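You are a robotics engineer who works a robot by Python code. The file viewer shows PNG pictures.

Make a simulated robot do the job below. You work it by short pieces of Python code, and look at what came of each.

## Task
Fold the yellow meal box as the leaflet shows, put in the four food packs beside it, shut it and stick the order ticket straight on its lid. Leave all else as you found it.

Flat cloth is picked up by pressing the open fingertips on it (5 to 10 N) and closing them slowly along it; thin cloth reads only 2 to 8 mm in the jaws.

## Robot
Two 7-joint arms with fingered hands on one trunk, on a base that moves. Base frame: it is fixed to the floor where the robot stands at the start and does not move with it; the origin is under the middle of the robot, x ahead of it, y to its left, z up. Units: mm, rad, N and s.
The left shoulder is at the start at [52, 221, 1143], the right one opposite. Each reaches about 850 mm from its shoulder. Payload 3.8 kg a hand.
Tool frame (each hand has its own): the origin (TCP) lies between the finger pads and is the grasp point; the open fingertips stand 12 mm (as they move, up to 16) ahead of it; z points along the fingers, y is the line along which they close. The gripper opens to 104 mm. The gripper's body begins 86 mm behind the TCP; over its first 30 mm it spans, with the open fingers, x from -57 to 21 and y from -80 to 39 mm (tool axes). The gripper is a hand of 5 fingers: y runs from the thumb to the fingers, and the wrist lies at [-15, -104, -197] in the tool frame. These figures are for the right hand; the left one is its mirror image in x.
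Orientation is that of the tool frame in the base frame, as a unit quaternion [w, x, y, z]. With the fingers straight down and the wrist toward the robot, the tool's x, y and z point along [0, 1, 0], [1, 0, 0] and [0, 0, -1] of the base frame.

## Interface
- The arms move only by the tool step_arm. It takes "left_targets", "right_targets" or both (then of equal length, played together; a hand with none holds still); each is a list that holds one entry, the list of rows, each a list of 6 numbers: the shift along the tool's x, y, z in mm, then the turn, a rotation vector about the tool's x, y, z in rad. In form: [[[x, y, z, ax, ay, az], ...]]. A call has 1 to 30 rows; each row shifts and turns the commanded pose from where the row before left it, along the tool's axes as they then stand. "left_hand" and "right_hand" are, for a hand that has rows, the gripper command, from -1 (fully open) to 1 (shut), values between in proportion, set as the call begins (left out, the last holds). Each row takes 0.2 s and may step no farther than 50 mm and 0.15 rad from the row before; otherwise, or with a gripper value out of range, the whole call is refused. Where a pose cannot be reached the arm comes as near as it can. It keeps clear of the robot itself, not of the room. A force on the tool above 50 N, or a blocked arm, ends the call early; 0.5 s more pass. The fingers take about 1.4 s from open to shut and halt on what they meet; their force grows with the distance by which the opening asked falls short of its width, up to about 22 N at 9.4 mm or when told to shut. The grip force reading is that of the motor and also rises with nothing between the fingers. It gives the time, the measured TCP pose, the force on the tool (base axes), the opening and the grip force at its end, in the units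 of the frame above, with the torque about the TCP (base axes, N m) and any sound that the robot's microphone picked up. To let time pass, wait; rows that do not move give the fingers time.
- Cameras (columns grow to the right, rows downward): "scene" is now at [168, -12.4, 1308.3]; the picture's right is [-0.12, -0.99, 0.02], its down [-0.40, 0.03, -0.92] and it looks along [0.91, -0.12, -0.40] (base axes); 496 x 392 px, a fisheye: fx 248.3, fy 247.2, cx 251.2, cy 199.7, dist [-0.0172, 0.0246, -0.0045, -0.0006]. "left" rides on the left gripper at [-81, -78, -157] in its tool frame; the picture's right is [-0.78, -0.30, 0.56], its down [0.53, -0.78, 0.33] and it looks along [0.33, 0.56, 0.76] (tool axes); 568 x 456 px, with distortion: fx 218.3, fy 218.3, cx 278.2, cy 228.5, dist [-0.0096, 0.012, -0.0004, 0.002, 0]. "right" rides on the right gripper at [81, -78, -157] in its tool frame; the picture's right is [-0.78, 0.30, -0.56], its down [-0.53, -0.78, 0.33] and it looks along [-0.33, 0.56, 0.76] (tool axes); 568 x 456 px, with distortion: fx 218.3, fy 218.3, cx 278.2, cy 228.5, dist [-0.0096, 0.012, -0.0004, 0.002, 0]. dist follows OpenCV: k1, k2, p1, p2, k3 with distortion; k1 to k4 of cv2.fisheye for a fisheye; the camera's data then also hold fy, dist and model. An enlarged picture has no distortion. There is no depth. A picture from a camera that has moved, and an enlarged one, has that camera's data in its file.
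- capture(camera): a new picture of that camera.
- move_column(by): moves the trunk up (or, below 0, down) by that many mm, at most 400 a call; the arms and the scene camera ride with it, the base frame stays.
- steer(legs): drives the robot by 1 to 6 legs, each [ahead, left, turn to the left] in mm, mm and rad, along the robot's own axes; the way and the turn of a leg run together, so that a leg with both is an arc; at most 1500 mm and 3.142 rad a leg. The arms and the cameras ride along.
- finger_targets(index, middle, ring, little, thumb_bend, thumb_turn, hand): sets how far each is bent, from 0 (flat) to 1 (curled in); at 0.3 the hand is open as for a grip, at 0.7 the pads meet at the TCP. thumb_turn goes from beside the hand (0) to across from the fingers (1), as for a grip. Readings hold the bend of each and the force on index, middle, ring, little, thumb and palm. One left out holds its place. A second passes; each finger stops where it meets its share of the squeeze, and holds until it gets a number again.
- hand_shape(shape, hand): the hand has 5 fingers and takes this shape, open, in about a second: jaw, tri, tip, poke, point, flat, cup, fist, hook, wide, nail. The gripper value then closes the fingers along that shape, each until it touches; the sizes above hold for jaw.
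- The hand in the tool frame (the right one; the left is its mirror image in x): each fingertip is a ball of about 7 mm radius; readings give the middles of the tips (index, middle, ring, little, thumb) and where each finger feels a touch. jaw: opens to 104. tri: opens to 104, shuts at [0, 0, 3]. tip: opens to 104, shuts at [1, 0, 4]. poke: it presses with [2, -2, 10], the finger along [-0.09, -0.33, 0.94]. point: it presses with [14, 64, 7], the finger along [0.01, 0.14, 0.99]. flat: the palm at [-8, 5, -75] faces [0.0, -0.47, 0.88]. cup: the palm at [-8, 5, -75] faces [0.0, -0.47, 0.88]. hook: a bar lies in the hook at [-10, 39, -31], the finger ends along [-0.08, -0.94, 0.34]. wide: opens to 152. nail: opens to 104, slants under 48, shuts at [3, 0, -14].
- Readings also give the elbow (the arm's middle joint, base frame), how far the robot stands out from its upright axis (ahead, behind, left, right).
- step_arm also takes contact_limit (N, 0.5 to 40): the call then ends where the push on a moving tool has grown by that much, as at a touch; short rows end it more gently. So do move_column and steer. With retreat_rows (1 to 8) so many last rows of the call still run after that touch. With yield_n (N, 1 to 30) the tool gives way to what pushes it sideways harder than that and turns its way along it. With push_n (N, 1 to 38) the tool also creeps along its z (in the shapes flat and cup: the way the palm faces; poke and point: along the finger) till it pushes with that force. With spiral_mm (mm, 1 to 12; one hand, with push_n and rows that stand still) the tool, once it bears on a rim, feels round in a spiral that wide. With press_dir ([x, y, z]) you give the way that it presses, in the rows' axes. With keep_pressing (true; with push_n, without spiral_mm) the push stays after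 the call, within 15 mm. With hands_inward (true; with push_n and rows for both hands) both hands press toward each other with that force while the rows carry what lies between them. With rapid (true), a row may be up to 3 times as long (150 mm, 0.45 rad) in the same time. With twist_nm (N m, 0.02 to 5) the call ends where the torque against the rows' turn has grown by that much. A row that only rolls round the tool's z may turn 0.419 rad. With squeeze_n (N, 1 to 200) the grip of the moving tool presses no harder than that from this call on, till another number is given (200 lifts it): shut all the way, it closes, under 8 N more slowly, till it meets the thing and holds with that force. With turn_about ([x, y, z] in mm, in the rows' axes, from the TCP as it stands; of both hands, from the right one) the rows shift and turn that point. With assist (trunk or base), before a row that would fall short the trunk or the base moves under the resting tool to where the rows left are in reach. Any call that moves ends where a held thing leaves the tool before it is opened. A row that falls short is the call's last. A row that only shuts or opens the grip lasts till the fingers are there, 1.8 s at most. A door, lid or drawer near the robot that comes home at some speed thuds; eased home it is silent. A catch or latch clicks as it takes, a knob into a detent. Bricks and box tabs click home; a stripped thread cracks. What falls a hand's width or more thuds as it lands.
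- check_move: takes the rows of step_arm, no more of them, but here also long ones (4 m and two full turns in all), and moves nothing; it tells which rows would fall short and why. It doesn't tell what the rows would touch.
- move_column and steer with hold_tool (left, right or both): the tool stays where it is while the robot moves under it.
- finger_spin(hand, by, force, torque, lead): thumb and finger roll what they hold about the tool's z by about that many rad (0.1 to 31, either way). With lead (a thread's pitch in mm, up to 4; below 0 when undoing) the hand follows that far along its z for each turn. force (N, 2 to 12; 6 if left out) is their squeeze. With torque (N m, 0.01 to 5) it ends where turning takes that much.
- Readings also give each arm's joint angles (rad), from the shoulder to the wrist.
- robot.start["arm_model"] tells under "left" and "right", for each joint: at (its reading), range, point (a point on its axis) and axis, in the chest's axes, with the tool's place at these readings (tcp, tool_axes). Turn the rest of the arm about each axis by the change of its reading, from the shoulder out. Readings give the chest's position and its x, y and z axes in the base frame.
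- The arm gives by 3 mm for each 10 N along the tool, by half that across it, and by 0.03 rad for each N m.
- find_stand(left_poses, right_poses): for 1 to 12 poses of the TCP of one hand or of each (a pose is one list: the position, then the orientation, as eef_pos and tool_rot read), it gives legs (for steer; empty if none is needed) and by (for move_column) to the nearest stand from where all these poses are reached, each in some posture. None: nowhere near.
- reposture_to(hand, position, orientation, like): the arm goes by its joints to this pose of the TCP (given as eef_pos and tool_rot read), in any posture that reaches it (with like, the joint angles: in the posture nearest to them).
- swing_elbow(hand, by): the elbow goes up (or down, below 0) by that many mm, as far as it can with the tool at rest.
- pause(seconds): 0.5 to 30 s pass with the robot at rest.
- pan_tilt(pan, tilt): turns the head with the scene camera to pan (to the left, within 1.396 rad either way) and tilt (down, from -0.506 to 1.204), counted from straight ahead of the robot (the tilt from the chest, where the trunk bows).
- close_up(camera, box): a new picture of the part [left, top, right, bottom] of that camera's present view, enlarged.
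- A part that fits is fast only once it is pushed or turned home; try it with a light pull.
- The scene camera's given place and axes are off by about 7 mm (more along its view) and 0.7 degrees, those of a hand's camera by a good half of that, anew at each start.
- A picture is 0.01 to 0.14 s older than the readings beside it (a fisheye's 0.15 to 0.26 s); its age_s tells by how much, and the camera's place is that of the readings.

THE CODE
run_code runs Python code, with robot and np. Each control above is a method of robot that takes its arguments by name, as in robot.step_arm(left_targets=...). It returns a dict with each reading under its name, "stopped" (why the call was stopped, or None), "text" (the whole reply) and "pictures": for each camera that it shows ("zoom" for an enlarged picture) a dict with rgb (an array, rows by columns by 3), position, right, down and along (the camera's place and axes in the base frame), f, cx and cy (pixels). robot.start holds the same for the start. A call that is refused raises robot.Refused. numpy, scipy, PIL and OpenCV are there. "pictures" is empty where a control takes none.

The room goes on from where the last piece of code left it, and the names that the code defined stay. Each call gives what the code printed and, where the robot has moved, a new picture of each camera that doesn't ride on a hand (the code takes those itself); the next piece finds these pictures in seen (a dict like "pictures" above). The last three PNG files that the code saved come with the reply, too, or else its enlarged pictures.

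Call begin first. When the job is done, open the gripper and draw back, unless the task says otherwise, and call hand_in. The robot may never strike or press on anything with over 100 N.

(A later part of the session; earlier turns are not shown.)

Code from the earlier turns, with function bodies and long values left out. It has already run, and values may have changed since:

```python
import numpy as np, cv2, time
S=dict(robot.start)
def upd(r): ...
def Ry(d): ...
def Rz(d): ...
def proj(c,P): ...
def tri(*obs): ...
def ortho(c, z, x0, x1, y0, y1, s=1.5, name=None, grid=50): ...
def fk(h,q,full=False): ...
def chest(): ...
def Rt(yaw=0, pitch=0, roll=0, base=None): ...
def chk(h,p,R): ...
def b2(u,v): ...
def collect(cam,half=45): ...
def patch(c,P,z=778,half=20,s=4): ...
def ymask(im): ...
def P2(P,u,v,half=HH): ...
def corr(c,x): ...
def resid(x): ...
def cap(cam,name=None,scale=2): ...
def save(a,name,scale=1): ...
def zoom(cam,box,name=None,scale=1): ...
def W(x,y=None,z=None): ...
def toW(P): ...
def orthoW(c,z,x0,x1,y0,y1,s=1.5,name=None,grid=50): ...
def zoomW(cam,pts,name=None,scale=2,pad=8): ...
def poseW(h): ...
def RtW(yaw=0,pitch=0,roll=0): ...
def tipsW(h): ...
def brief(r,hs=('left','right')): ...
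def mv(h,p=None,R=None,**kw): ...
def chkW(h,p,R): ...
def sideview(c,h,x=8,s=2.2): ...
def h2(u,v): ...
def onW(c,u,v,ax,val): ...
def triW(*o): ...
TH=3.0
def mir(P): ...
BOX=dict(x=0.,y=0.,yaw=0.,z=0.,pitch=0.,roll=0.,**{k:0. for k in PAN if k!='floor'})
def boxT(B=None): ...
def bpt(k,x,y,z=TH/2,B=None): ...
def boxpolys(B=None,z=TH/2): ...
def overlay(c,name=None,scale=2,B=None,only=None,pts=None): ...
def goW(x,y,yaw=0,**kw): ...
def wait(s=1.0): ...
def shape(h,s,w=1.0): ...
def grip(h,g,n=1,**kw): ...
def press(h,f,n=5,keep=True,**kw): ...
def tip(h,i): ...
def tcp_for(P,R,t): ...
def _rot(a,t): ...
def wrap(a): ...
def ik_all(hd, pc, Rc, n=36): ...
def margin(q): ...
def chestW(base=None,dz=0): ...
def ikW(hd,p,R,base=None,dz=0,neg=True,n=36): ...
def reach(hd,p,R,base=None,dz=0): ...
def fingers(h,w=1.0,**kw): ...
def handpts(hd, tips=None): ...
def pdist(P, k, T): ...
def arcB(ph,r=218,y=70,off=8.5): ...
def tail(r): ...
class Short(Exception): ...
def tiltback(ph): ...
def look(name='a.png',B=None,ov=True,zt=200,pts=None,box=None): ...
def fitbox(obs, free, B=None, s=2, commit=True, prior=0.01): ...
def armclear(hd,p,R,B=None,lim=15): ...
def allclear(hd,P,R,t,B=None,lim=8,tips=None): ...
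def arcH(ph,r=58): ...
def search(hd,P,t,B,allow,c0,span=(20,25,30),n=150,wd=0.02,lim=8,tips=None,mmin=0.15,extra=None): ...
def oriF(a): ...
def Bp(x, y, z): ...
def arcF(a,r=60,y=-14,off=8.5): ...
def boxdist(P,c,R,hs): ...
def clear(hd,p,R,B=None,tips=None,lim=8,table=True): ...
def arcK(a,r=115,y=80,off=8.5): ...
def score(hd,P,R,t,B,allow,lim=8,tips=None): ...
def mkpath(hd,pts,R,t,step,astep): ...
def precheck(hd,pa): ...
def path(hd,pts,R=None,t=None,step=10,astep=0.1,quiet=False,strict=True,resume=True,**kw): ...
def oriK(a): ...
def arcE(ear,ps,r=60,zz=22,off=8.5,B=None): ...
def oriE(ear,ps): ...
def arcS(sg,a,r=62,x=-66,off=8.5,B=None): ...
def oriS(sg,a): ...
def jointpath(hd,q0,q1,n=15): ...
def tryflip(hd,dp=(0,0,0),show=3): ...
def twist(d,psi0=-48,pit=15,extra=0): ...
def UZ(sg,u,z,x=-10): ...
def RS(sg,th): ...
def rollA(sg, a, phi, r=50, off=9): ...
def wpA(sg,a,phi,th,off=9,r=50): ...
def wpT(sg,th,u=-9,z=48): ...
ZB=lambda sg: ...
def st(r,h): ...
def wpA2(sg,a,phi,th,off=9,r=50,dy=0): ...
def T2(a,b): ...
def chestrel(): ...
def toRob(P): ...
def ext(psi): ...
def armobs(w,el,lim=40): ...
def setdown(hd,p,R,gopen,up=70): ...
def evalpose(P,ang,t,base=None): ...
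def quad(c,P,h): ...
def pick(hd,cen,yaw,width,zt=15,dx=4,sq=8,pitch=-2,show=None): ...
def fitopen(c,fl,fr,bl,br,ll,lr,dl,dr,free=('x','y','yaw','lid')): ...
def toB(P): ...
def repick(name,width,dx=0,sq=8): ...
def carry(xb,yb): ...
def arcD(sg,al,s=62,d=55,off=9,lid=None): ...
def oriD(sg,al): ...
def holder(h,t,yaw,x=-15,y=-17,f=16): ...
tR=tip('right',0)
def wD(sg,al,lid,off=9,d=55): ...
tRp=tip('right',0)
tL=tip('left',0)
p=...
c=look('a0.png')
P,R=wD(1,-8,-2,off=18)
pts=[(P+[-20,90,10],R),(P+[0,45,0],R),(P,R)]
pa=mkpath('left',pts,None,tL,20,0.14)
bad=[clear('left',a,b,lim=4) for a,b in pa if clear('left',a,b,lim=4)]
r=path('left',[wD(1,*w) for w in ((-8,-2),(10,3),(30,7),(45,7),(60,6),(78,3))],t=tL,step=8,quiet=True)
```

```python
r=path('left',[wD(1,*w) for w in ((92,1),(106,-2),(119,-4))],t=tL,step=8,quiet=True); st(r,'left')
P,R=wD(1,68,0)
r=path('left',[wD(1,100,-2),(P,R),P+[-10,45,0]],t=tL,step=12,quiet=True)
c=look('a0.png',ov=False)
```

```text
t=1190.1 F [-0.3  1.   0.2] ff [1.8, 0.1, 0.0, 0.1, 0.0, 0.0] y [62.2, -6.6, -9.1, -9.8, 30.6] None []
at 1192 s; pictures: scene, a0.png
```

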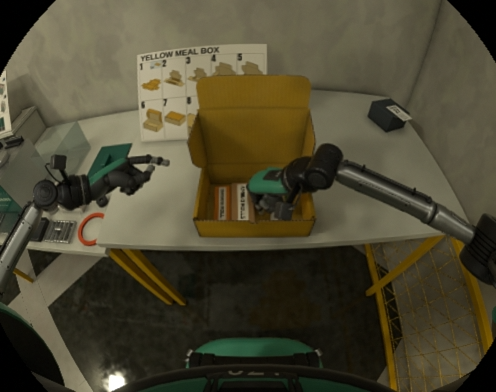

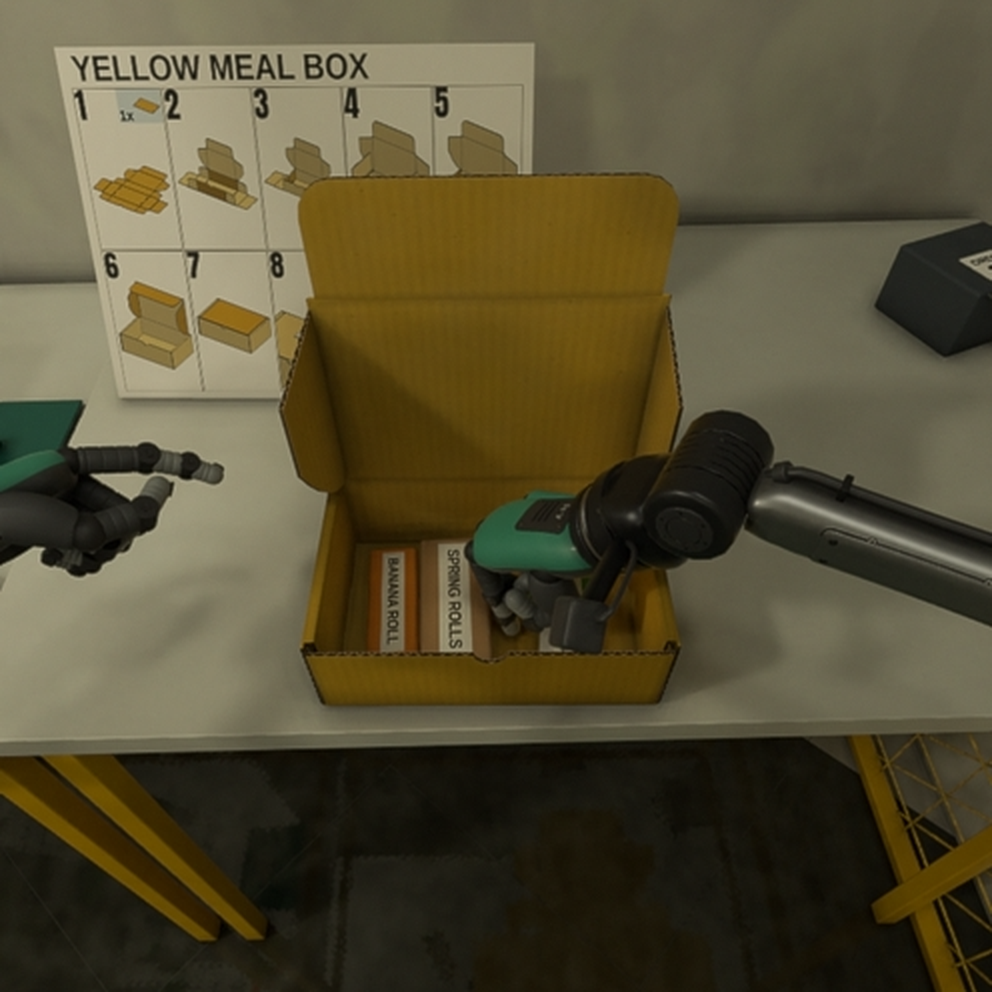

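```python
BOX['dustL']=80
fitbox([(c,'front',-156,120,308,655),(c,'front',-156,-120,675,652),(c,'floor',-78.5,123.5,324,705,0),(c,'floor',-78.5,-123.5,659,703,0),(c,'lid',311,111,307,299),(c,'lid',311,-111,670,295),(c,'dustL',281,181,280,407),(c,'dustR',281,-181,682,403)],['x','y','yaw','lid','dustR','dustL'])
if BOX['dustL']<82:
    a=119+(84-BOX['dustL'])*1.3
    r=path('left',[wD(1,*w) for w in ((70,0),(92,1),(106,-2),(a,-4))],t=tL,step=8,quiet=True); st(r,'left')
    r=path('left',[wD(1,100,-2),(P,R),P+[-10,45,0]],t=tL,step=12,quiet=True)
c=look('a0.png',ov=False)
```

```text
{'x': -26.3, 'y': 244.6, 'yaw': -0.0, 'lid': -0.3, 'dustR': 87.4, 'dustL': 78.4} res [0.7 0.6 1.3 1.1 1.9 1.7 0.4 1. ]
t=1196.0 F [-1.1  2.5  0.4] ff [2.2, 0.1, 0.0, 0.0, 0.0, 0.0] y [61.5, -6.6, -9.1, -9.8, 30.6] None []
at 1199 s; pictures: scene, a0.png
```

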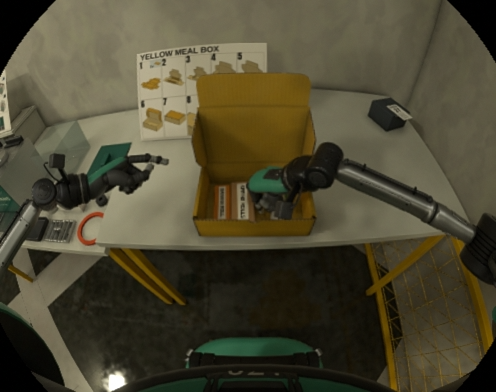

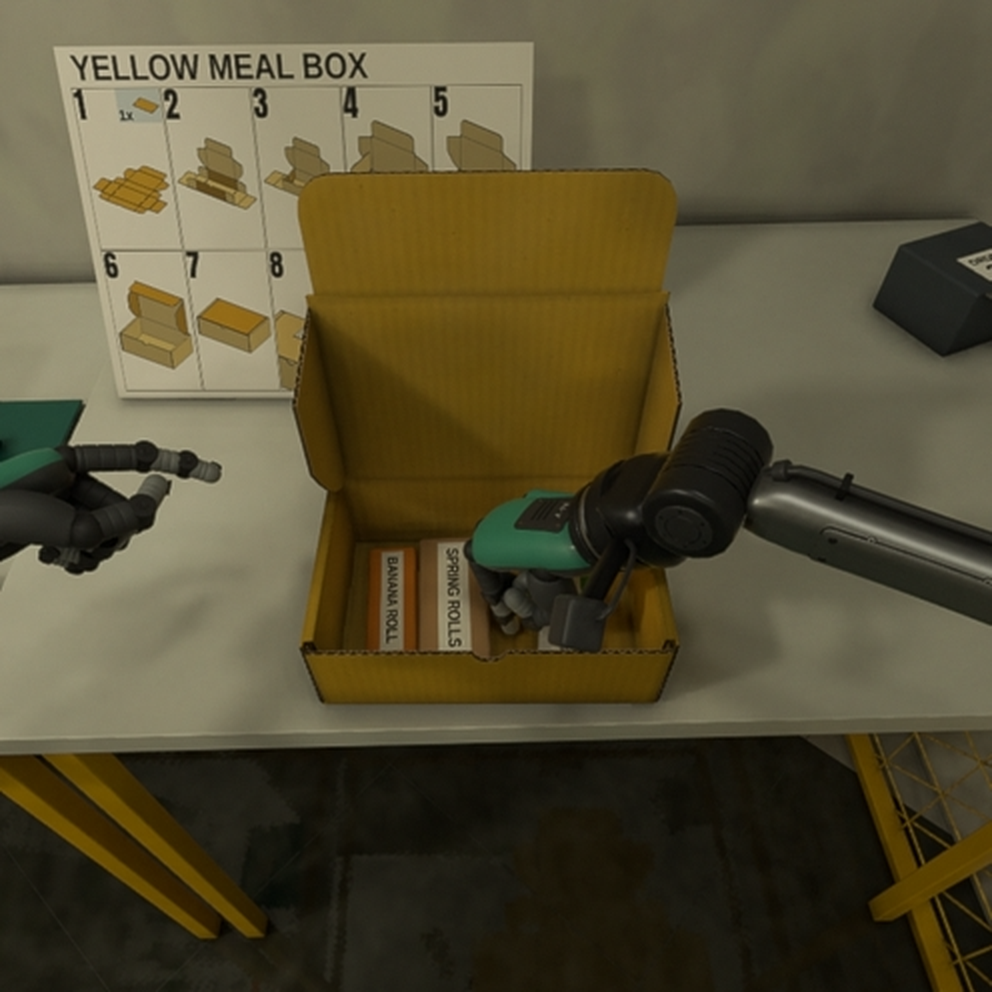

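```python
fitbox([(c,'front',-156,120,307,654),(c,'front',-156,-120,674,652),(c,'floor',-78.5,123.5,323,704,0),(c,'floor',-78.5,-123.5,658,703,0),(c,'lid',311,111,307,296),(c,'lid',311,-111,669,293),(c,'dustL',281,181,293,405),(c,'dustR',281,-181,681,400)],['x','y','yaw','lid','dustR','dustL'])
p,R=poseW('right'); path('right',[p+[0,0,30],p+[-10,-5,115],p+[-40,-110,190]],step=22,quiet=True)
fingers('left',1.5,index=0.0); tL=tip('left',0); print(tL)
def arcT(be,al,r,y=0,off=9):
    B=dict(BOX,lid=be,tuck=al); return bpt('tuck',311+r,y,TH/2-off,B),B
Bs=dict(BOX,lid=15); Ps=bpt('lid',287,10,TH/2+8.5,Bs)
for ang in ((-30,64,0),(-30,58,0),(-40,62,0)):
    R=RtW(*ang); p=tcp_for(Ps,R,tL); print(ang,reach('left',p,R),clear('left',p,R,dict(Bs,tuck=98),lim=12))
for be,al,r in ((0,0,57),(15,5,57),(15,45,50),(15,97,48)):
    P,B=arcT(be,al,r); R=RtW(25,8); p=tcp_for(P,R,tRp); print(be,al,toB(P).round(),reach('right',p,R),clear('right',p,R,B,lim=12))
```

```text
{'x': -26.8, 'y': 244.4, 'yaw': -0.2, 'lid': -1.0, 'dustR': 87.5, 'dustL': 85.3} res [0.6 0.6 1.4 1.2 1.8 1.6 0.1 1. ]
left [0.14, 1.0, 1.0, 1.0, 1.0, 0.87] [[-9.8, 78.7, -7.7], [10.3, -6.6, -58.5], [24.2, -9.1, -62.7], [37.0, -9.8, -67.4], [-18.3, 30.6, -26.8]]
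[-9.8 78.7 -7.7]
(-30, 64, 0) D=373 wrist=[-194.  401.  122.] m=0.46 q=[-0.13  0.08 -0.25  2.05  1.55 -0.25 -1.48] el=[-509.  487.   83.] {'lid/f0d': 0, 'tuck/f0p': -6, 'tuck/f0d': -6, 'tuck/palm': -8, 'tuck/f1p': -6, 'tuck/f2p': 1, 'tuck/f3p': 10, 'dustL/f3p': -1, 'dustL/palm': -3}
(-30, 58, 0) D=350 wrist=[-200.  405.  149.] m=0.37 q=[-0.13  0.1  -0.25  2.14  0.94 -0.32 -0.87] el=[-511.  490.   84.] {'lid/f0d': 0, 'tuck/f0p': -10, 'tuck/f0d': -9, 'tuck/palm': -10, 'tuck/f1p': -8, 'tuck/f2p': -7, 'tuck/f3p': 0, 'dustL/f3p': 1, 'dustL/f3d': 11, 'dustL/palm': -1}
(-40, 62, 0) D=382 wrist=[-167.  436.  131.] m=0.50 q=[-0.05  0.12 -0.16  2.01  1.54 -0.49 -1.36] el=[-487.  498.   82.] {'lid/f0d': 0, 'tuck/f0p': -6, 'tuck/f0d': -6, 'tuck/palm': -7, 'tuck/f1p': -5, 'tuck/f2p': 4, 'dustL/palm': -12, 'dustL/f2p': 8, 'dustL/f3p': -10, 'dustL/f3d': 1}
0 0 [ 89.  -0. 291.] D=448 wrist=[-51. 173. 474.] m=0.79 q=[ 2.1   0.58 -1.75  1.73  1.34 -0.98  0.85] el=[-220. -109.  468.] {'tuck/f0d': -1}
15 5 [ 29.  -0. 286.] D=393 wrist=[-110.  174.  469.] m=0.54 q=[ 2.33  0.62 -1.95  1.97  1.36 -0.9   1.07] el=[-251. -121.  512.] {'tuck/f0d': 0}
15 45 [  1.  -0. 262.] D=363 wrist=[-138.  174.  445.] m=0.42 q=[ 2.32  0.65 -1.97  2.09  1.26 -0.91  1.19] el=[-253. -129.  507.] {'tuck/f0d': 1}
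15 97 [ -8.  -0. 220.] D=348 wrist=[-148.  174.  403.] m=0.36 q=[ 2.41  0.57 -2.17  2.15  1.13 -0.78  1.39] el=[-255. -111.  528.] {'tuck/f0d': 2}
at 1205 s; pictures: scene
```

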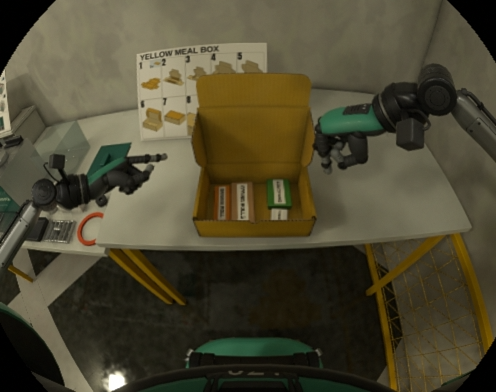

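```python
r=upd(robot.move_column(by=100)); print(chestrel())
fingers('left',1.5,index=0.0); tL=tip('left',0)
Ps=bpt('lid',287,-15,TH/2+8.5,Bs)
for ang in ((-25,64,0),(-25,70,0),(-25,76,0),(-35,72,0)):
    R=RtW(*ang); p=tcp_for(Ps,R,tL); print(ang,reach('left',p,R),clear('left',p,R,dict(Bs,tuck=95),lim=12))
for be,al,r in ((0,0,57),(15,95,48)):
    P,B=arcT(be,al,r); R=RtW(25,8); p=tcp_for(P,R,tRp); print(be,al,toB(P).round(),reach('right',p,R))
print(poseW('left')[0].round(),poseW('right')[0].round(),S['left_joint angles'],S['right_joint angles'])
```

```text
(-15, 1256, np.float64(2.6), [-330.0, 127.0], [534.0, 364.0, 516.0, 529.0])
left [0.0, 1.0, 1.0, 1.0, 1.0, 0.87] [[-12.1, 96.4, -25.8], [10.3, -6.6, -58.5], [24.2, -9.1, -62.7], [37.0, -9.8, -67.4], [-18.3, 30.6, -26.8]]
(-25, 64, 0) D=489 wrist=[-197.  356.   98.] m=0.65 q=[ 0.56  0.57 -1.38  1.53 -1.6  -0.86  2.35] el=[-354.  602.  251.] {'front/wrist': 7, 'lid/f0d': 0, 'tuck/f0p': 5, 'tuck/f0d': 5}
(-25, 70, 0) D=516 wrist=[-186.  351.   74.] m=0.52 q=[ 0.69  0.5  -1.58  1.38 -1.61 -1.06  2.48] el=[-325.  584.  260.] {'front/palm': 9, 'front/wrist': -12, 'lid/f0d': 0, 'tuck/f0p': 9, 'tuck/f0d': 9}
(-25, 76, 0) D=543 wrist=[-173.  345.   50.] m=0.41 q=[ 0.79  0.4  -1.75  1.21 -1.58 -1.24  2.59] el=[-301.  557.  267.] {'front/palm': -4, 'front/wrist': -28, 'lid/f0d': 0, 'feL/wrist': 9, 'stripL/wrist': 10, 'inL/wrist': 10}
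(-35, 72, 0) D=533 wrist=[-158.  381.   66.] m=0.29 q=[ 0.06 -0.02 -0.24  1.28  2.57 -0.71 -2.58] el=[-456.  456.  184.] {'front/palm': 8, 'front/wrist': -25, 'lid/f0d': 0, 'tuck/f0p': 11, 'tuck/f0d': 11, 'feL/palm': 12, 'feL/wrist': -18, 'sideL/palm': 11, 'sideL/wrist': -16, 'stripL/palm': 7, 'stripL/wrist': -18, 'inL/palm': 7, 'inL/wrist': -18}
0 0 [ 89.  -0. 291.] D=462 wrist=[-51. 173. 474.] m=0.85 q=[ 1.66  0.57 -1.63  1.66  1.04 -0.95  0.85] el=[-227. -104.  485.]
15 95 [ -8.  -0. 221.] D=377 wrist=[-148.  174.  405.] m=0.48 q=[ 1.73  0.66 -1.9   2.03  0.75 -0.93  1.3 ] el=[-241. -129.  495.]
[-67. 444. 229.] [-81. 116. 297.] [-0.047, 0.852, 0.038, 1.951, 1.649, -0.908, 0.321] [0.92, 0.969, -0.723, 2.093, 1.384, -1.318, -0.052]
at 1210 s; pictures: scene
```

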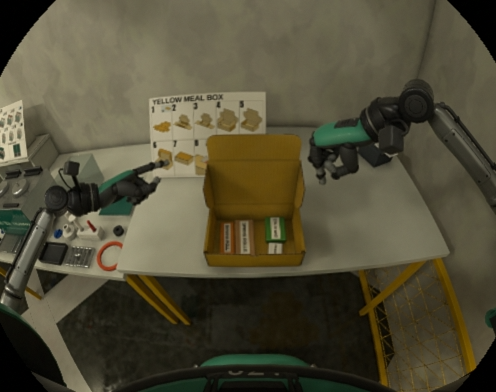

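```python
r=upd(robot.move_column(by=-100)); print(chestrel())
Ps=bpt('lid',287,-25,TH/2+8.5,Bs); Rsup=RtW(-35,61,0); p=tcp_for(Ps,Rsup,tL); print(reach('left',p,Rsup),clear('left',p,Rsup,dict(Bs,tuck=92),lim=12))
ptsB=[(Bp(-60,170,200),RtW(-35,40,-25)),(Bp(-70,40,205),RtW(-42,58,0)),(Ps+[-40,25,0],Rsup),(Ps,Rsup)]
pa=mkpath('left',ptsB,None,tL,20,0.14); print([clear('left',a,b,lim=5) for a,b in pa if clear('left',a,b,lim=5)],precheck('left',pa))
RA=RtW(30,8); P0,_=arcT(-1,0,57,y=-20,off=18)
ptsA=[(np.array([-20,170,335.]),RA),(np.r_[P0[:2],335.],RA),(P0,RA)]
pa=mkpath('right',ptsA,None,tRp,20,0.14); print([clear('right',a,b,lim=5) for a,b in pa if clear('right',a,b,lim=5)],precheck('right',pa))
```

```text
(11, 1157, np.float64(7.7), [-230.0, 227.0], [551.0, 364.0, 501.0, 527.0])
D=396 wrist=[-176.  383.  111.] m=0.56 q=[-0.01  0.19 -0.37  1.96  1.53 -0.19 -1.37] el=[-477.  514.   83.] {'lid/f0d': -1, 'tuck/f0p': 9, 'tuck/f0d': 9}
[] every row is in reach
[] every row is in reach
at 1211 s; pictures: scene
```

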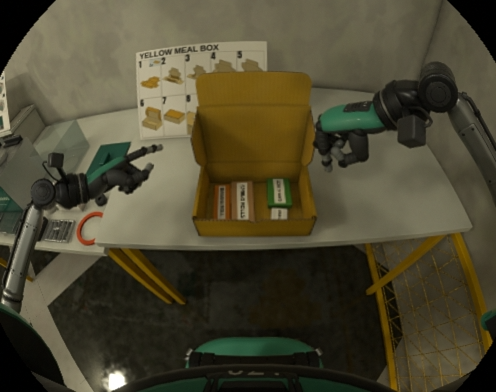

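```python
path('left',ptsB,t=tL,step=20,astep=0.14); print(toW(S['left_elbow']).round())
path('right',ptsA,t=tRp,step=20,astep=0.14)
c1=look('a1.png',zt=320)
r=path('right',[arcT(*w,y=-20)[0] for w in ((0,0,57),(8,4,57),(15,8,56),(15,25,53),(15,48,49))],t=tRp,step=8,quiet=True); st(r,'right'); st(r,'left')
c=look('a0.png',B=dict(BOX,lid=15,tuck=42),zt=320)
```

```text
t=1216.1 stopped=None []
 left pW=[ -2.2 241.5 105.3] z=[ 0.71 -0.51 -0.49] y=[ 0.4  -0.29  0.87] F=[0.1 0.2 0.4] w=50.1 ff=[0.0, 0.0, 0.0, 0.0, 0.0, 0.1]
  pt [ 11.  217.2 201.9] q [-0.009, 0.197, -0.374, 1.958, 1.504, -0.197, -1.344]
[-479.  514.   85.]
t=1220.1 stopped=None []
 right pW=[ 73.3 223.2 294.2] z=[ 0.12  0.07 -0.99] y=[0.86 0.49 0.14] F=[-0.2 -0.6  0.4] w=0.1 ff=[0.0, 0.1, 0.0, 0.0, 0.1, 0.0]
  pt [ 73.6 225.1 291.6] q [1.346, 0.419, -0.805, 1.679, 0.897, -1.475, 0.405]
t=1223.9 F [1.5 1.4 5.2] ff [5.1, 0.0, 0.0, 0.0, 0.0, 0.0] y [-2.5, -4.2, -7.1, -8.1, -2.7] None []
t=1223.9 F [-2.8 -0.1 -1.9] ff [3.5, 0.0, 0.0, 0.1, 0.0, 0.0] y [96.3, -6.6, -9.1, -9.8, 30.6] None []
at 1224 s; pictures: scene, a1.png, a0.png
```

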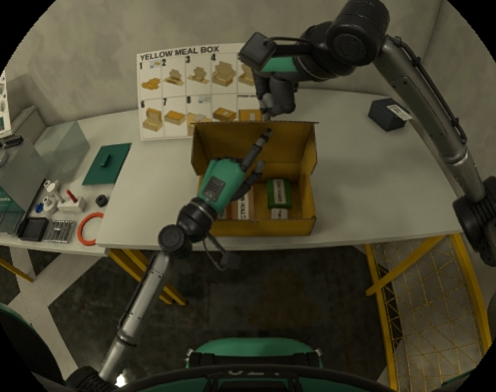

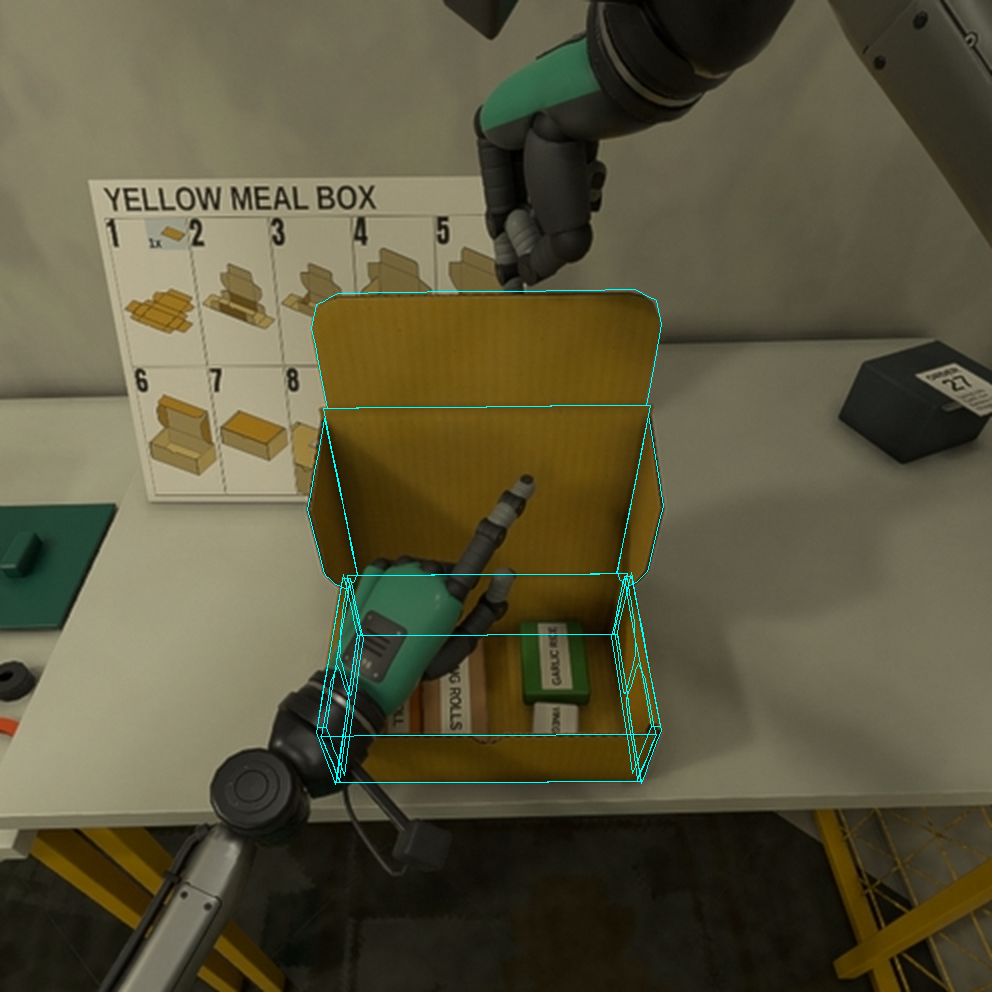

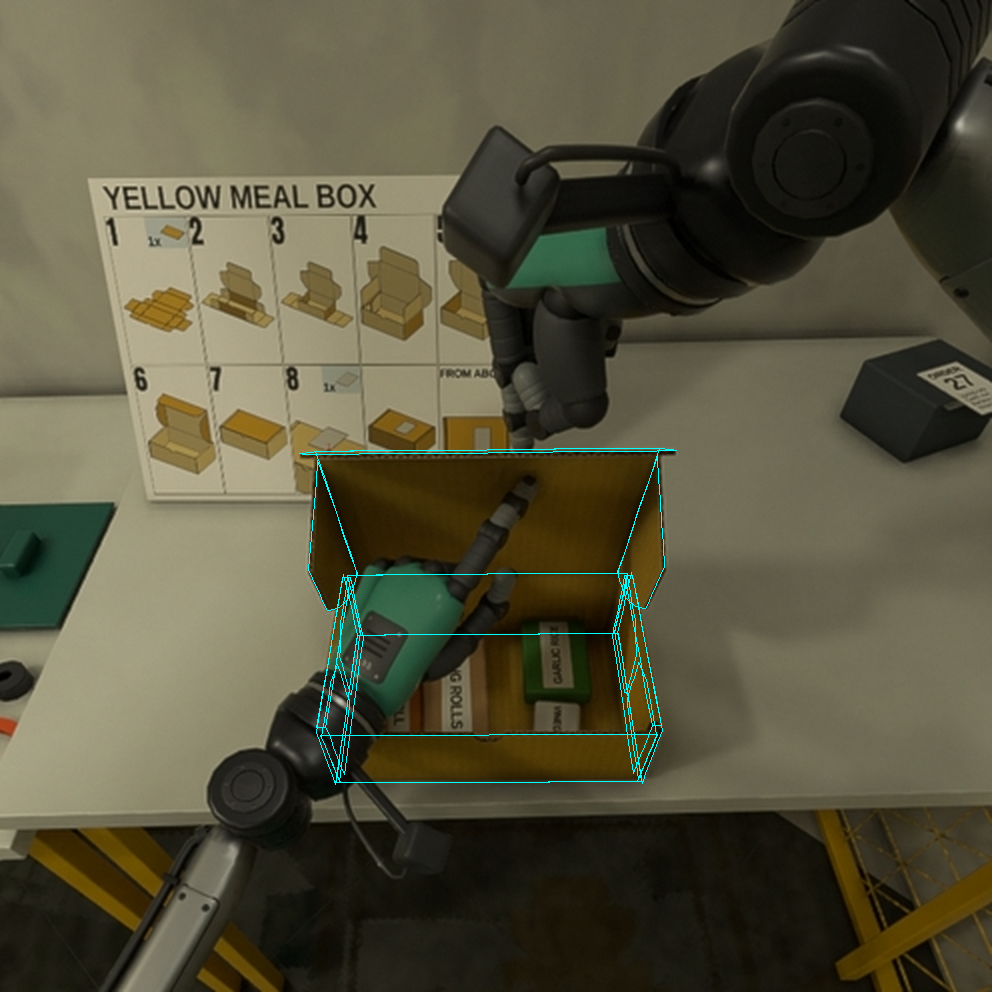

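```python
r=path('right',[arcT(*w,y=-20)[0] for w in ((15,65,48),(15,82,48),(15,98,48))],t=tRp,step=8,quiet=True); st(r,'right'); st(r,'left')
c1=look('a1.png',B=dict(BOX,lid=15,tuck=95),zt=320)
r=path('right',[arcT(*w,y=-20)[0] for w in ((15,75,48),(12,55,50))]+[Bp(10,-30,330),Bp(-30,-130,320)],t=tRp,step=14,quiet=True)
p,R=poseW('left'); path('left',[p+[-50,30,-5],p+[-90,130,20]],step=15,quiet=True)
c=look('a0.png',ov=False,zt=320)
```

```text
t=1225.6 F [0.3 0.5 3.8] ff [4.1, 0.0, 0.0, 0.0, 0.0, 0.0] y [-0.4, -4.2, -7.1, -8.1, -2.7] None []
t=1225.6 F [-1.6 -0.  -0.3] ff [1.8, 0.0, 0.0, 0.0, 0.1, 0.1] y [97.5, -6.6, -9.1, -9.8, 30.6] None []
at 1232 s; pictures: scene, a1.png, a0.png
```

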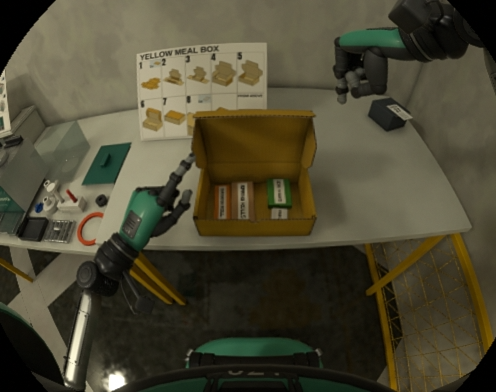

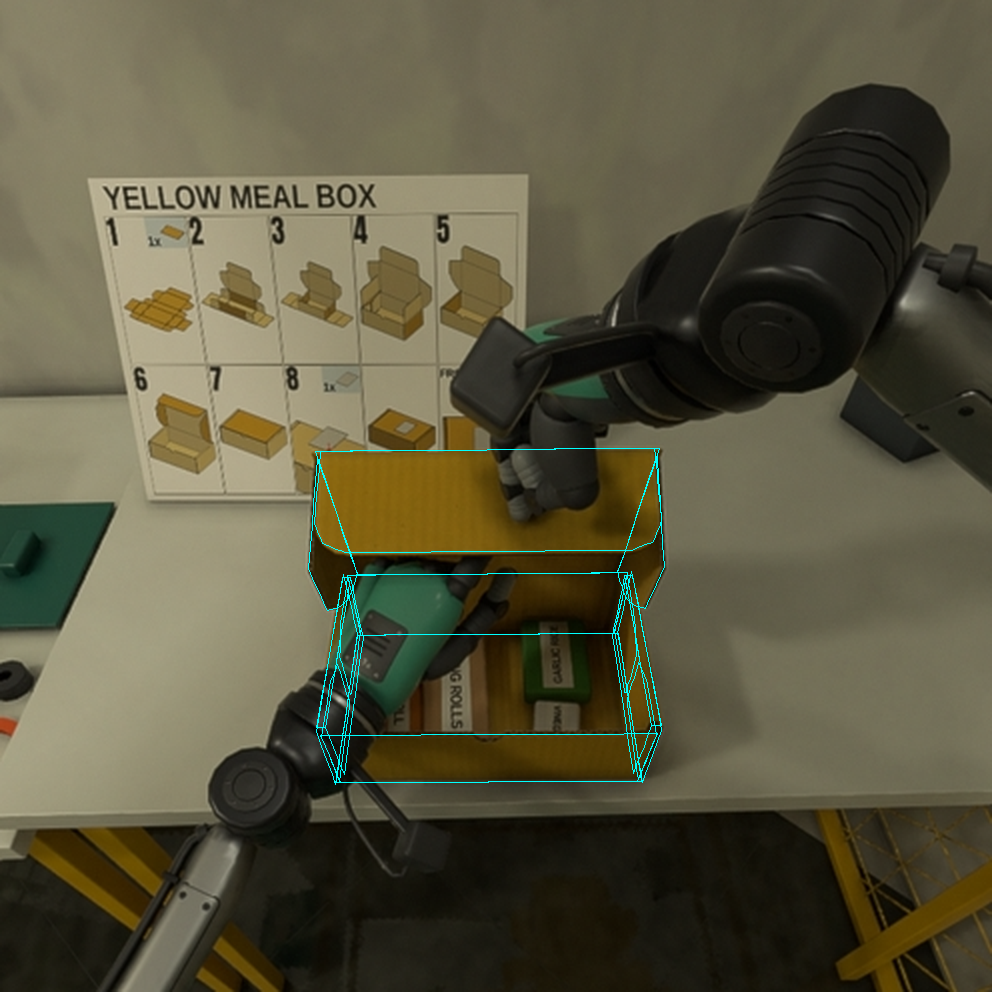

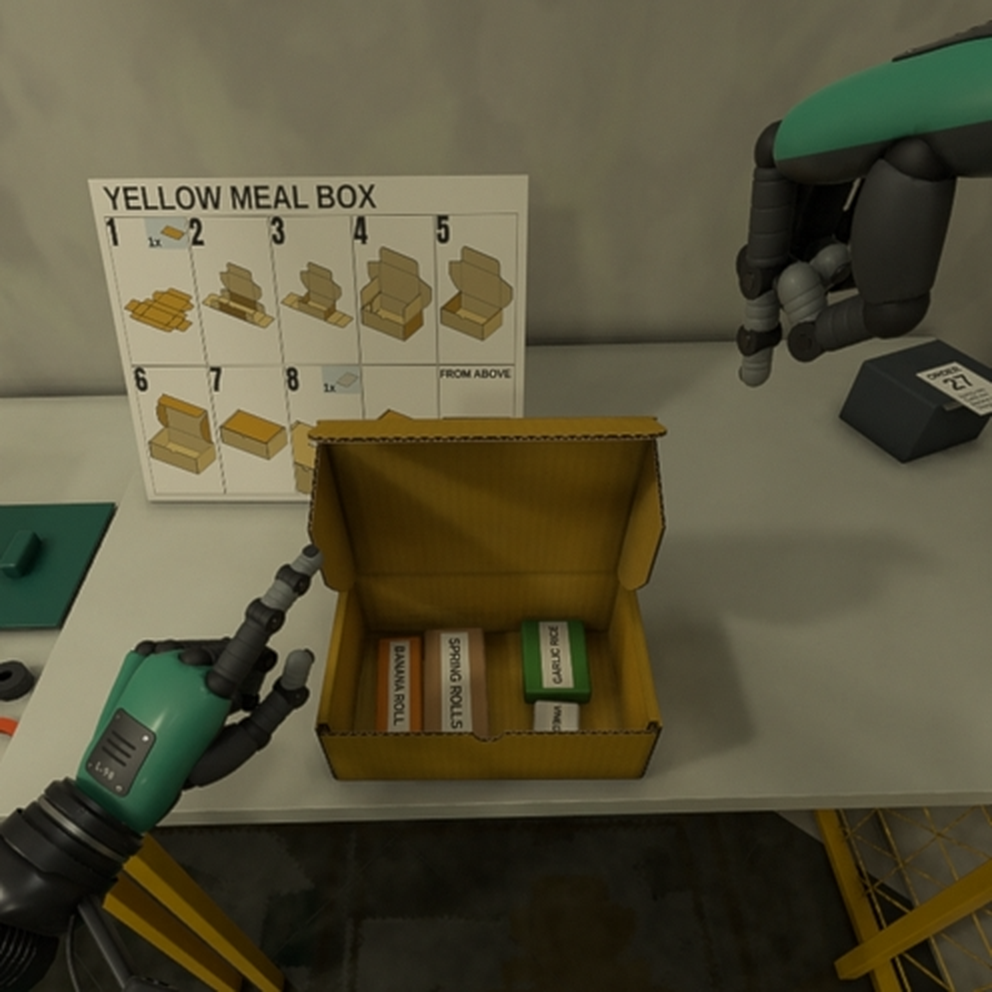

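```python
BOX.update(tuck=62,lid=4)
fitbox([(c,'front',-156,120,322,735),(c,'front',-156,-120,657,734),(c,'floor',-78.5,123.5,335,779,0),(c,'floor',-78.5,-123.5,643,778,0),(c,'lid',311,111,319,421),(c,'lid',311,-111,656,418),(c,'dustR',281,-181,664,528),(c,'tuck',384,0,488,438)],['x','y','yaw','lid','tuck','front'])
shape('left','poke',1.5); tLp=tip('left',0)
def oriT(be,al): return Rz(BOX['yaw'])@RtW(-35,np.interp(be+al,[66,115,165],[0,25,56]))
for be,al in ((4,62),(22,78),(40,76),(54,88),(60,104),(67,104)):
    P,B=arcT(be,al,48,y=-45); R=oriT(be,al); p=tcp_for(P,R,tLp); print(be,al,toB(P).round(),reach('left',p,R),clear('left',p,R,B,lim=10))
Pst=Bp(88,-55,55)
for ang in ((25,0,45),(40,0,30),(45,0,40),(60,0,10),(30,-10,50)):
    R=RtW(*ang); p=tcp_for(Pst,R,tRp); print(ang,reach('right',p,R),clear('right',p,R,dict(BOX,lid=42,tuck=76),lim=8))
```

```text
{'x': -23.0, 'y': 244.0, 'yaw': -0.3, 'lid': 6.0, 'tuck': 59.8, 'front': 84.7} res [0.4 0.2 1.9 1.7 1.4 0.8 0.1 0. ]
left poke [[-1.9, 1.2, 2.6], [9.4, -4.7, -46.8], [24.1, -6.5, -54.6], [36.4, -7.7, -60.6], [-6.7, -2.6, -41.2]]
4 62 [ 29. -45. 262.] D=446 wrist=[-71. 274. 461.] m=0.78 q=[ 1.86  0.48 -1.5   1.73  1.32 -1.19  0.71] el=[-194.  576.  417.] {'tuck/f0d': 1}
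22 78 [-27. -45. 224.] D=334 wrist=[-171.  306.  383.] m=0.31 q=[ 0.59 -0.01 -0.54  2.2   0.22 -1.63  0.13] el=[-311.  450.  122.] {'tuck/f0d': 1}
40 76 [-67. -45. 186.] D=283 wrist=[-228.  318.  320.] m=0.12 q=[ 0.11 -0.18 -0.53  2.39 -0.01 -1.37 -0.18] el=[-445.  403.   87.] {'tuck/f0d': 1}
54 88 [-82. -45. 139.] D=282 wrist=[-268.  336.  218.] m=0.11 q=[-0.28 -0.06 -0.49  2.4   0.18 -0.72 -0.41] el=[-557.  438.   96.] {'tuck/f0d': 1}
60 104 [-76. -45. 114.] D=325 wrist=[-273.  343.  141.] m=0.28 q=[-0.39 -0.06 -0.4   2.24  0.94 -0.37 -1.15] el=[-586.  439.  108.] {'tuck/f0d': 0, 'tuck/f2p': 7, 'tuck/f2d': 7}
67 104 [-79. -45.  95.] D=339 wrist=[-276.  343.  119.] m=0.33 q=[-0.41 -0.07 -0.38  2.19  1.16 -0.35 -1.39] el=[-591.  438.  111.] {'front/f0d': 9, 'lid/f2p': 9, 'lid/f2d': 9, 'tuck/f0d': 1, 'tuck/f1p': 9, 'tuck/f1d': 9, 'tuck/f2p': 3, 'tuck/f2d': 3, 'tuck/f3p': 7, 'tuck/f3d': 7}
(25, 0, 45) D=532 wrist=[ 34.   5. 185.] m=1.02 q=[ 0.96  0.62 -0.93  1.28  1.75 -0.87  0.  ] el=[-268. -124.  214.] {'back/f0d': 0, 'back/thd': 2, 'lid/thp': -6, 'lid/thd': -9, 'stripR/thp': 5, 'stripR/thd': 6, 'inR/thp': 5, 'inR/thd': 6, 'dustR/thp': -10, 'dustR/thd': -9}
(40, 0, 30) D=543 wrist=[ 57.  33. 220.] m=0.99 q=[ 1.17  0.59 -1.14  1.21  1.75 -0.96 -0.2 ] el=[-236. -113.  251.] {'back/f0d': 0, 'lid/thp': -8, 'lid/thd': -7, 'dustR/thp': -5, 'dustR/thd': -4}
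(45, 0, 40) D=581 wrist=[ 90.  14. 198.] m=0.83 q=[ 1.14  0.44 -1.    0.93  1.88 -1.18 -0.41] el=[-224.  -77.  239.] {'back/f0d': 0, 'back/thp': 6, 'back/thd': 6, 'lid/thp': -3, 'lid/thd': -2, 'stripR/thp': 6, 'stripR/thd': 7, 'inR/thp': 6, 'inR/thd': 7, 'dustR/thp': -3, 'dustR/thd': -2}
(60, 0, 10) D=536 wrist=[ 56.  72. 249.] m=0.98 q=[ 1.44  0.58 -1.53  1.26  1.85 -0.89 -0.5 ] el=[-212. -110.  307.] {'back/f0d': 0, 'lid/f0d': 7, 'lid/thp': -2, 'lid/thd': -1, 'dustR/thp': 1, 'dustR/thd': 2}
(30, -10, 50) D=589 wrist=[ 93.   2. 181.] m=0.81 q=[ 1.14  0.43 -1.01  0.85  1.96 -1.19 -0.25] el=[-223.  -73.  238.] {'back/f0d': 0, 'back/thp': 5, 'back/thd': 4, 'lid/thp': -3, 'lid/thd': -2, 'beR/thp': 8, 'sideR/thp': 7, 'stripR/thp': 5, 'stripR/thd': 6, 'inR/thp': 5, 'inR/thd': 6, 'dustR/thp': -3, 'dustR/thd': -2}
at 1236 s; pictures: scene
```

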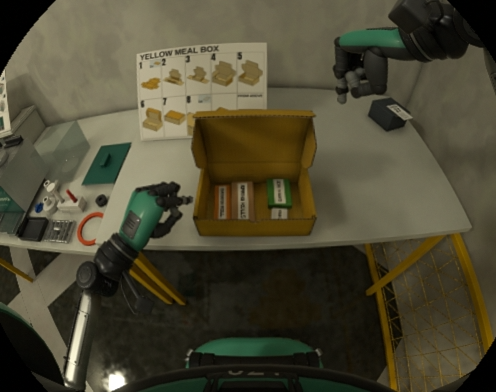

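```python
BOX['front']=85.5
def oriT(be,al): return Rz(BOX['yaw'])@Ry(-np.interp(be+al,[66,115,165],[0,18,52]))@RtW(np.interp(be+al,[66,115,165],[-45,-55,-40]),0)
for be,al in ((6,60),(22,78),(40,76),(54,88),(60,103),(67,103)):
    P,B=arcT(be,al,48,y=-30); R=oriT(be,al); p=tcp_for(P,R,tLp); print(be,al,toB(P).round(),reach('left',p,R),clear('left',p,R,B,lim=10))
Pst=Bp(88,-35,52)
for ang in ((75,0,0),(75,0,10),(85,0,0),(85,10,5),(70,-10,10)):
    R=RtW(*ang); p=tcp_for(Pst,R,tRp); print(ang,reach('right',p,R),allclear('right',Pst,R,tRp,dict(BOX,lid=45,tuck=76),lim=8))
```

```text
6 60 [ 24. -30. 261.] D=443 wrist=[-62. 301. 461.] m=0.76 q=[ 1.73  0.53 -1.35  1.75  1.36 -1.21  0.46] el=[-197.  591.  385.] {'tuck/f0d': 1}
22 78 [-27. -30. 224.] D=359 wrist=[-143.  308.  408.] m=0.41 q=[ 0.99  0.35 -0.76  2.11  0.72 -1.57  0.18] el=[-237.  550.  204.] {'tuck/f0d': 1}
40 76 [-67. -30. 186.] D=308 wrist=[-198.  311.  360.] m=0.21 q=[ 0.39 -0.11 -0.53  2.3   0.15 -1.7  -0.41] el=[-366.  423.  100.] {'tuck/f0d': 1}
54 88 [-82. -30. 139.] D=275 wrist=[-271.  304.  265.] m=0.09 q=[-0.16 -0.1  -0.64  2.42 -0.21 -1.06 -0.59] el=[-525.  421.   90.] {'tuck/f0d': 1}
60 103 [-77. -30. 115.] D=301 wrist=[-298.  297.  188.] m=0.19 q=[-0.39 -0.07 -0.61  2.33 -0.35 -0.48 -0.55] el=[-588.  433.  110.] {'tuck/f0d': 1}
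67 103 [-80. -30.  95.] D=315 wrist=[-303.  296.  163.] m=0.24 q=[-0.44 -0.07 -0.59  2.28 -0.35 -0.36 -0.55] el=[-599.  433.  115.] {'front/f0d': 9, 'tuck/f0d': 1}
(75, 0, 0) D=536 wrist=[ 53. 103. 252.] m=0.92 q=[ 1.43  0.52 -1.5   1.26  1.79 -0.91 -0.74] el=[-206.  -94.  303.] {'back/f0p': 2, 'back/f0d': 0, 'back/thd': 7, 'lid/f0p': 2, 'lid/f0d': 2, 'lid/thp': 0, 'lid/thd': 1, 'lid/cam': 6, 'tuck/cam': 6}
(75, 0, 10) D=568 wrist=[ 87.  94. 246.] m=0.83 q=[ 1.45  0.43 -1.5   1.03  1.99 -1.06 -0.85] el=[-195.  -68.  303.] {'back/f0p': 7, 'back/f0d': 0, 'lid/f0p': 7, 'lid/f0d': 5, 'lid/thp': 6, 'lid/thd': 7}
(85, 0, 0) D=554 wrist=[ 72. 102. 252.] m=0.87 q=[ 1.44  0.46 -1.5   1.14  1.91 -1.02 -1.  ] el=[-199.  -78.  303.] {'back/f0p': -1, 'back/f0d': -2, 'back/thd': 7, 'lid/f0p': -1, 'lid/f0d': -1, 'lid/thp': 6, 'lid/thd': 5}
(85, 10, 5) D=568 wrist=[ 85.  68. 228.] m=0.83 q=[ 1.23  0.43 -1.15  1.03  1.86 -1.16 -1.11] el=[-212.  -71.  257.] {'back/f0p': 3, 'back/f0d': 0, 'back/thp': 4, 'back/thd': 5, 'lid/f0p': 3, 'lid/f0d': 1, 'lid/thp': 2, 'lid/thd': 3}
(70, -10, 10) D=575 wrist=[ 92. 125. 261.] m=0.75 q=[ 1.55  0.34 -1.66  0.98  1.96 -1.09 -0.68] el=[-183.  -45.  326.] {'back/f0d': 0, 'lid/f0d': 8}
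at 1236 s; pictures: none, as the robot has not moved
```

```python
path('right',[(np.array([30,40,260.]),RtW(60,5,10))],step=22,astep=0.14,quiet=True)
goW(-510,258,10,hold_tool='both'); upd(robot.pan_tilt(pan=-0.17,tilt=0.8))
def oriT(be,al): return Rz(BOX['yaw'])@RtW(np.interp(be+al,[66,115,165],[-45,-48,-35]),np.interp(be+al,[66,115,165],[0,20,54]))
def wT(be,al,r=48,off=9): return (arcT(be,al,r,y=-30,off=off)[0],oriT(be,al))
for be,al in ((6,60),(40,76),(54,88),(60,103),(67,103)):
    P,B=arcT(be,al,48,y=-30); R=oriT(be,al); p=tcp_for(P,R,tLp); print(be,al,reach('left',p,R),clear('left',p,R,B,lim=8))
P,R=wT(6,60,off=25)
pts=[(Bp(-70,130,200),RtW(-45,30)),(Bp(-45,60,300),RtW(-45,8)),(P+[0,0,15],R),(P,R)]
pa=mkpath('left',pts,None,tLp,20,0.14); bad=[clear('left',a,b,lim=5) for a,b in pa if clear('left',a,b,lim=5)]; print(bad,precheck('left',pa)); assert not bad
path('left',pts,t=tLp,step=20,astep=0.14,quiet=True)
r=path('left',[wT(*w) for w in ((6,60),(13,72),(22,77))],t=tLp,step=7,quiet=True); st(r,'left')
c=look('a0.png',B=dict(BOX,lid=22,tuck=77),zt=260)
```

```text
base [-510.6  260.6] 10.1 None []
6 60 D=483 wrist=[-62. 301. 461.] m=0.67 q=[ 1.93  0.27 -1.57  1.56  1.55 -1.02  0.38] el=[-231.  582.  436.] {'tuck/f0d': 1}
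40 76 D=338 wrist=[-191.  352.  335.] m=0.33 q=[ 0.45 -0.02 -0.61  2.19  0.44 -1.45 -0.15] el=[-385.  480.  103.] {'tuck/f0d': 1}
54 88 D=312 wrist=[-250.  364.  230.] m=0.23 q=[-0.14 -0.14 -0.53  2.29  0.39 -0.95 -0.6 ] el=[-542.  419.   90.] {'tuck/f0d': 1}
60 103 D=342 wrist=[-271.  359.  152.] m=0.34 q=[-0.23  0.02 -0.55  2.17  0.7  -0.43 -0.84] el=[-578.  460.   91.] {'tuck/f0d': 1, 'tuck/f2p': 7, 'tuck/f2d': 7}
67 103 D=355 wrist=[-276.  357.  127.] m=0.39 q=[-0.27  0.02 -0.54  2.12  0.91 -0.36 -1.07] el=[-588.  457.   94.] {'tuck/f0d': 1, 'tuck/f2p': 3, 'tuck/f2d': 3, 'tuck/f3p': 7, 'tuck/f3d': 7}
[] every row is in reach
t=1248.1 F [ 0.  -0.2  1.1] ff [2.3, 0.0, 0.0, 0.1, 0.0, 0.0] y [-1.1, -4.7, -6.5, -7.7, -2.6] None []
at 1248 s; pictures: scene, a0.png
```

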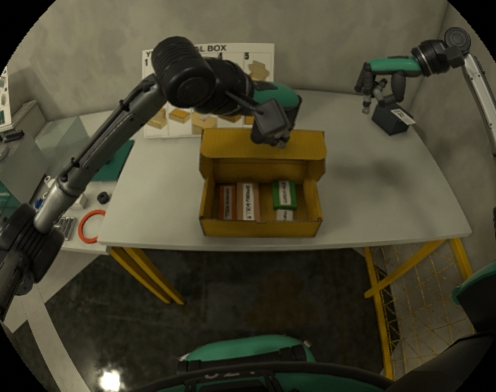

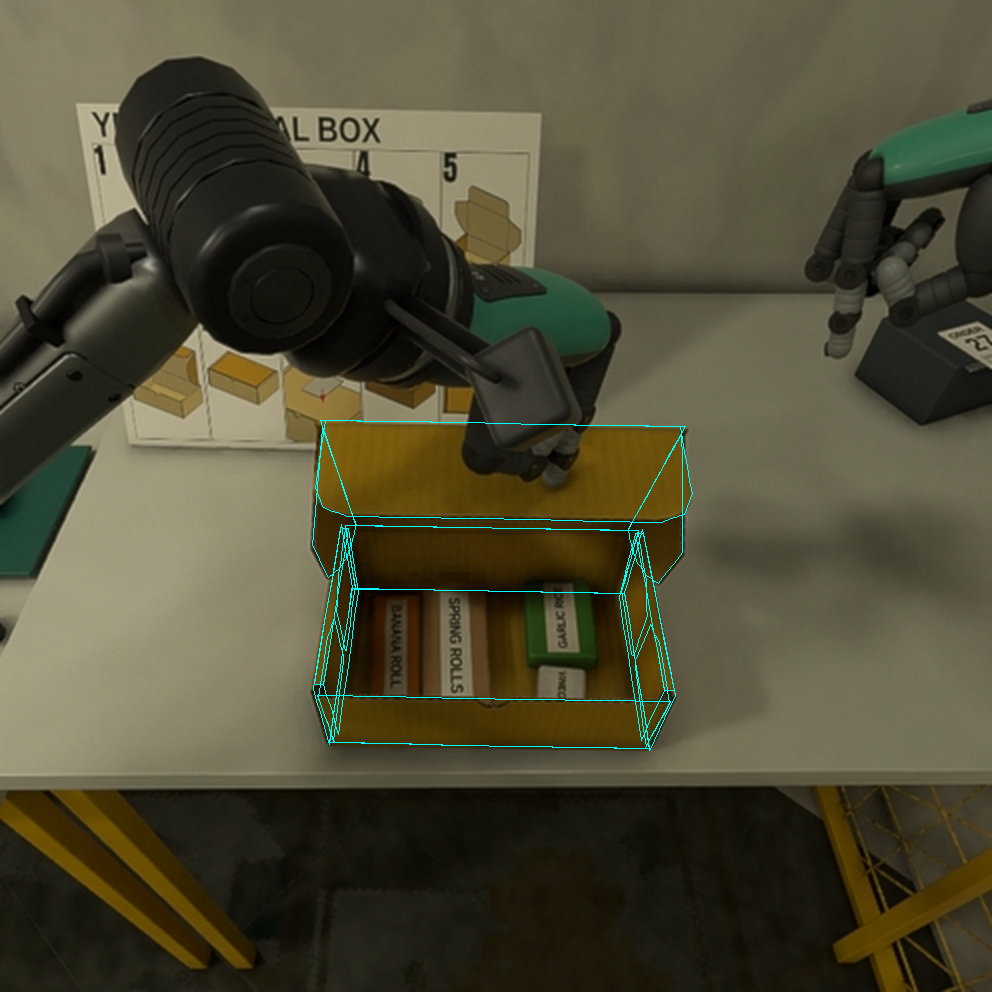

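```python
for w in ((30,77),(38,76),(46,77)):
    r=path('left',[wT(*w)],t=tLp,step=6,quiet=True); st(r,'left')
    if S['left_finger forces'][0]>6: break
c=look('a0.png',B=dict(BOX,lid=w[0],tuck=w[1]),box=[Bp(-130,-160,0),Bp(100,160,200),Bp(-130,160,0),Bp(100,-160,200)])
z=zoomW('right',[Bp(-100,-120,0),Bp(90,-120,60),Bp(-80,-120,200),Bp(50,-120,200)]); overlay(z,'a1.png',B=dict(BOX,lid=w[0],tuck=w[1]))
```

```text
t=1249.7 F [0.2 0.7 2.7] ff [2.3, 0.0, 0.0, 0.0, 0.0, 0.0] y [2.8, -4.7, -6.5, -7.7, -2.6] None []
t=1251.0 F [-1.3  0.8  2.6] ff [2.6, 0.0, 0.0, 0.1, 0.0, 0.0] y [-2.8, -4.7, -6.5, -7.7, -2.6] None []
t=1252.6 F [-2.   1.4  2.6] ff [3.0, 0.0, 0.1, 0.0, 0.1, 0.0] y [3.2, -4.7, -6.5, -7.7, -2.6] None []
at 1253 s; pictures: scene, a0.png, a1.png
```

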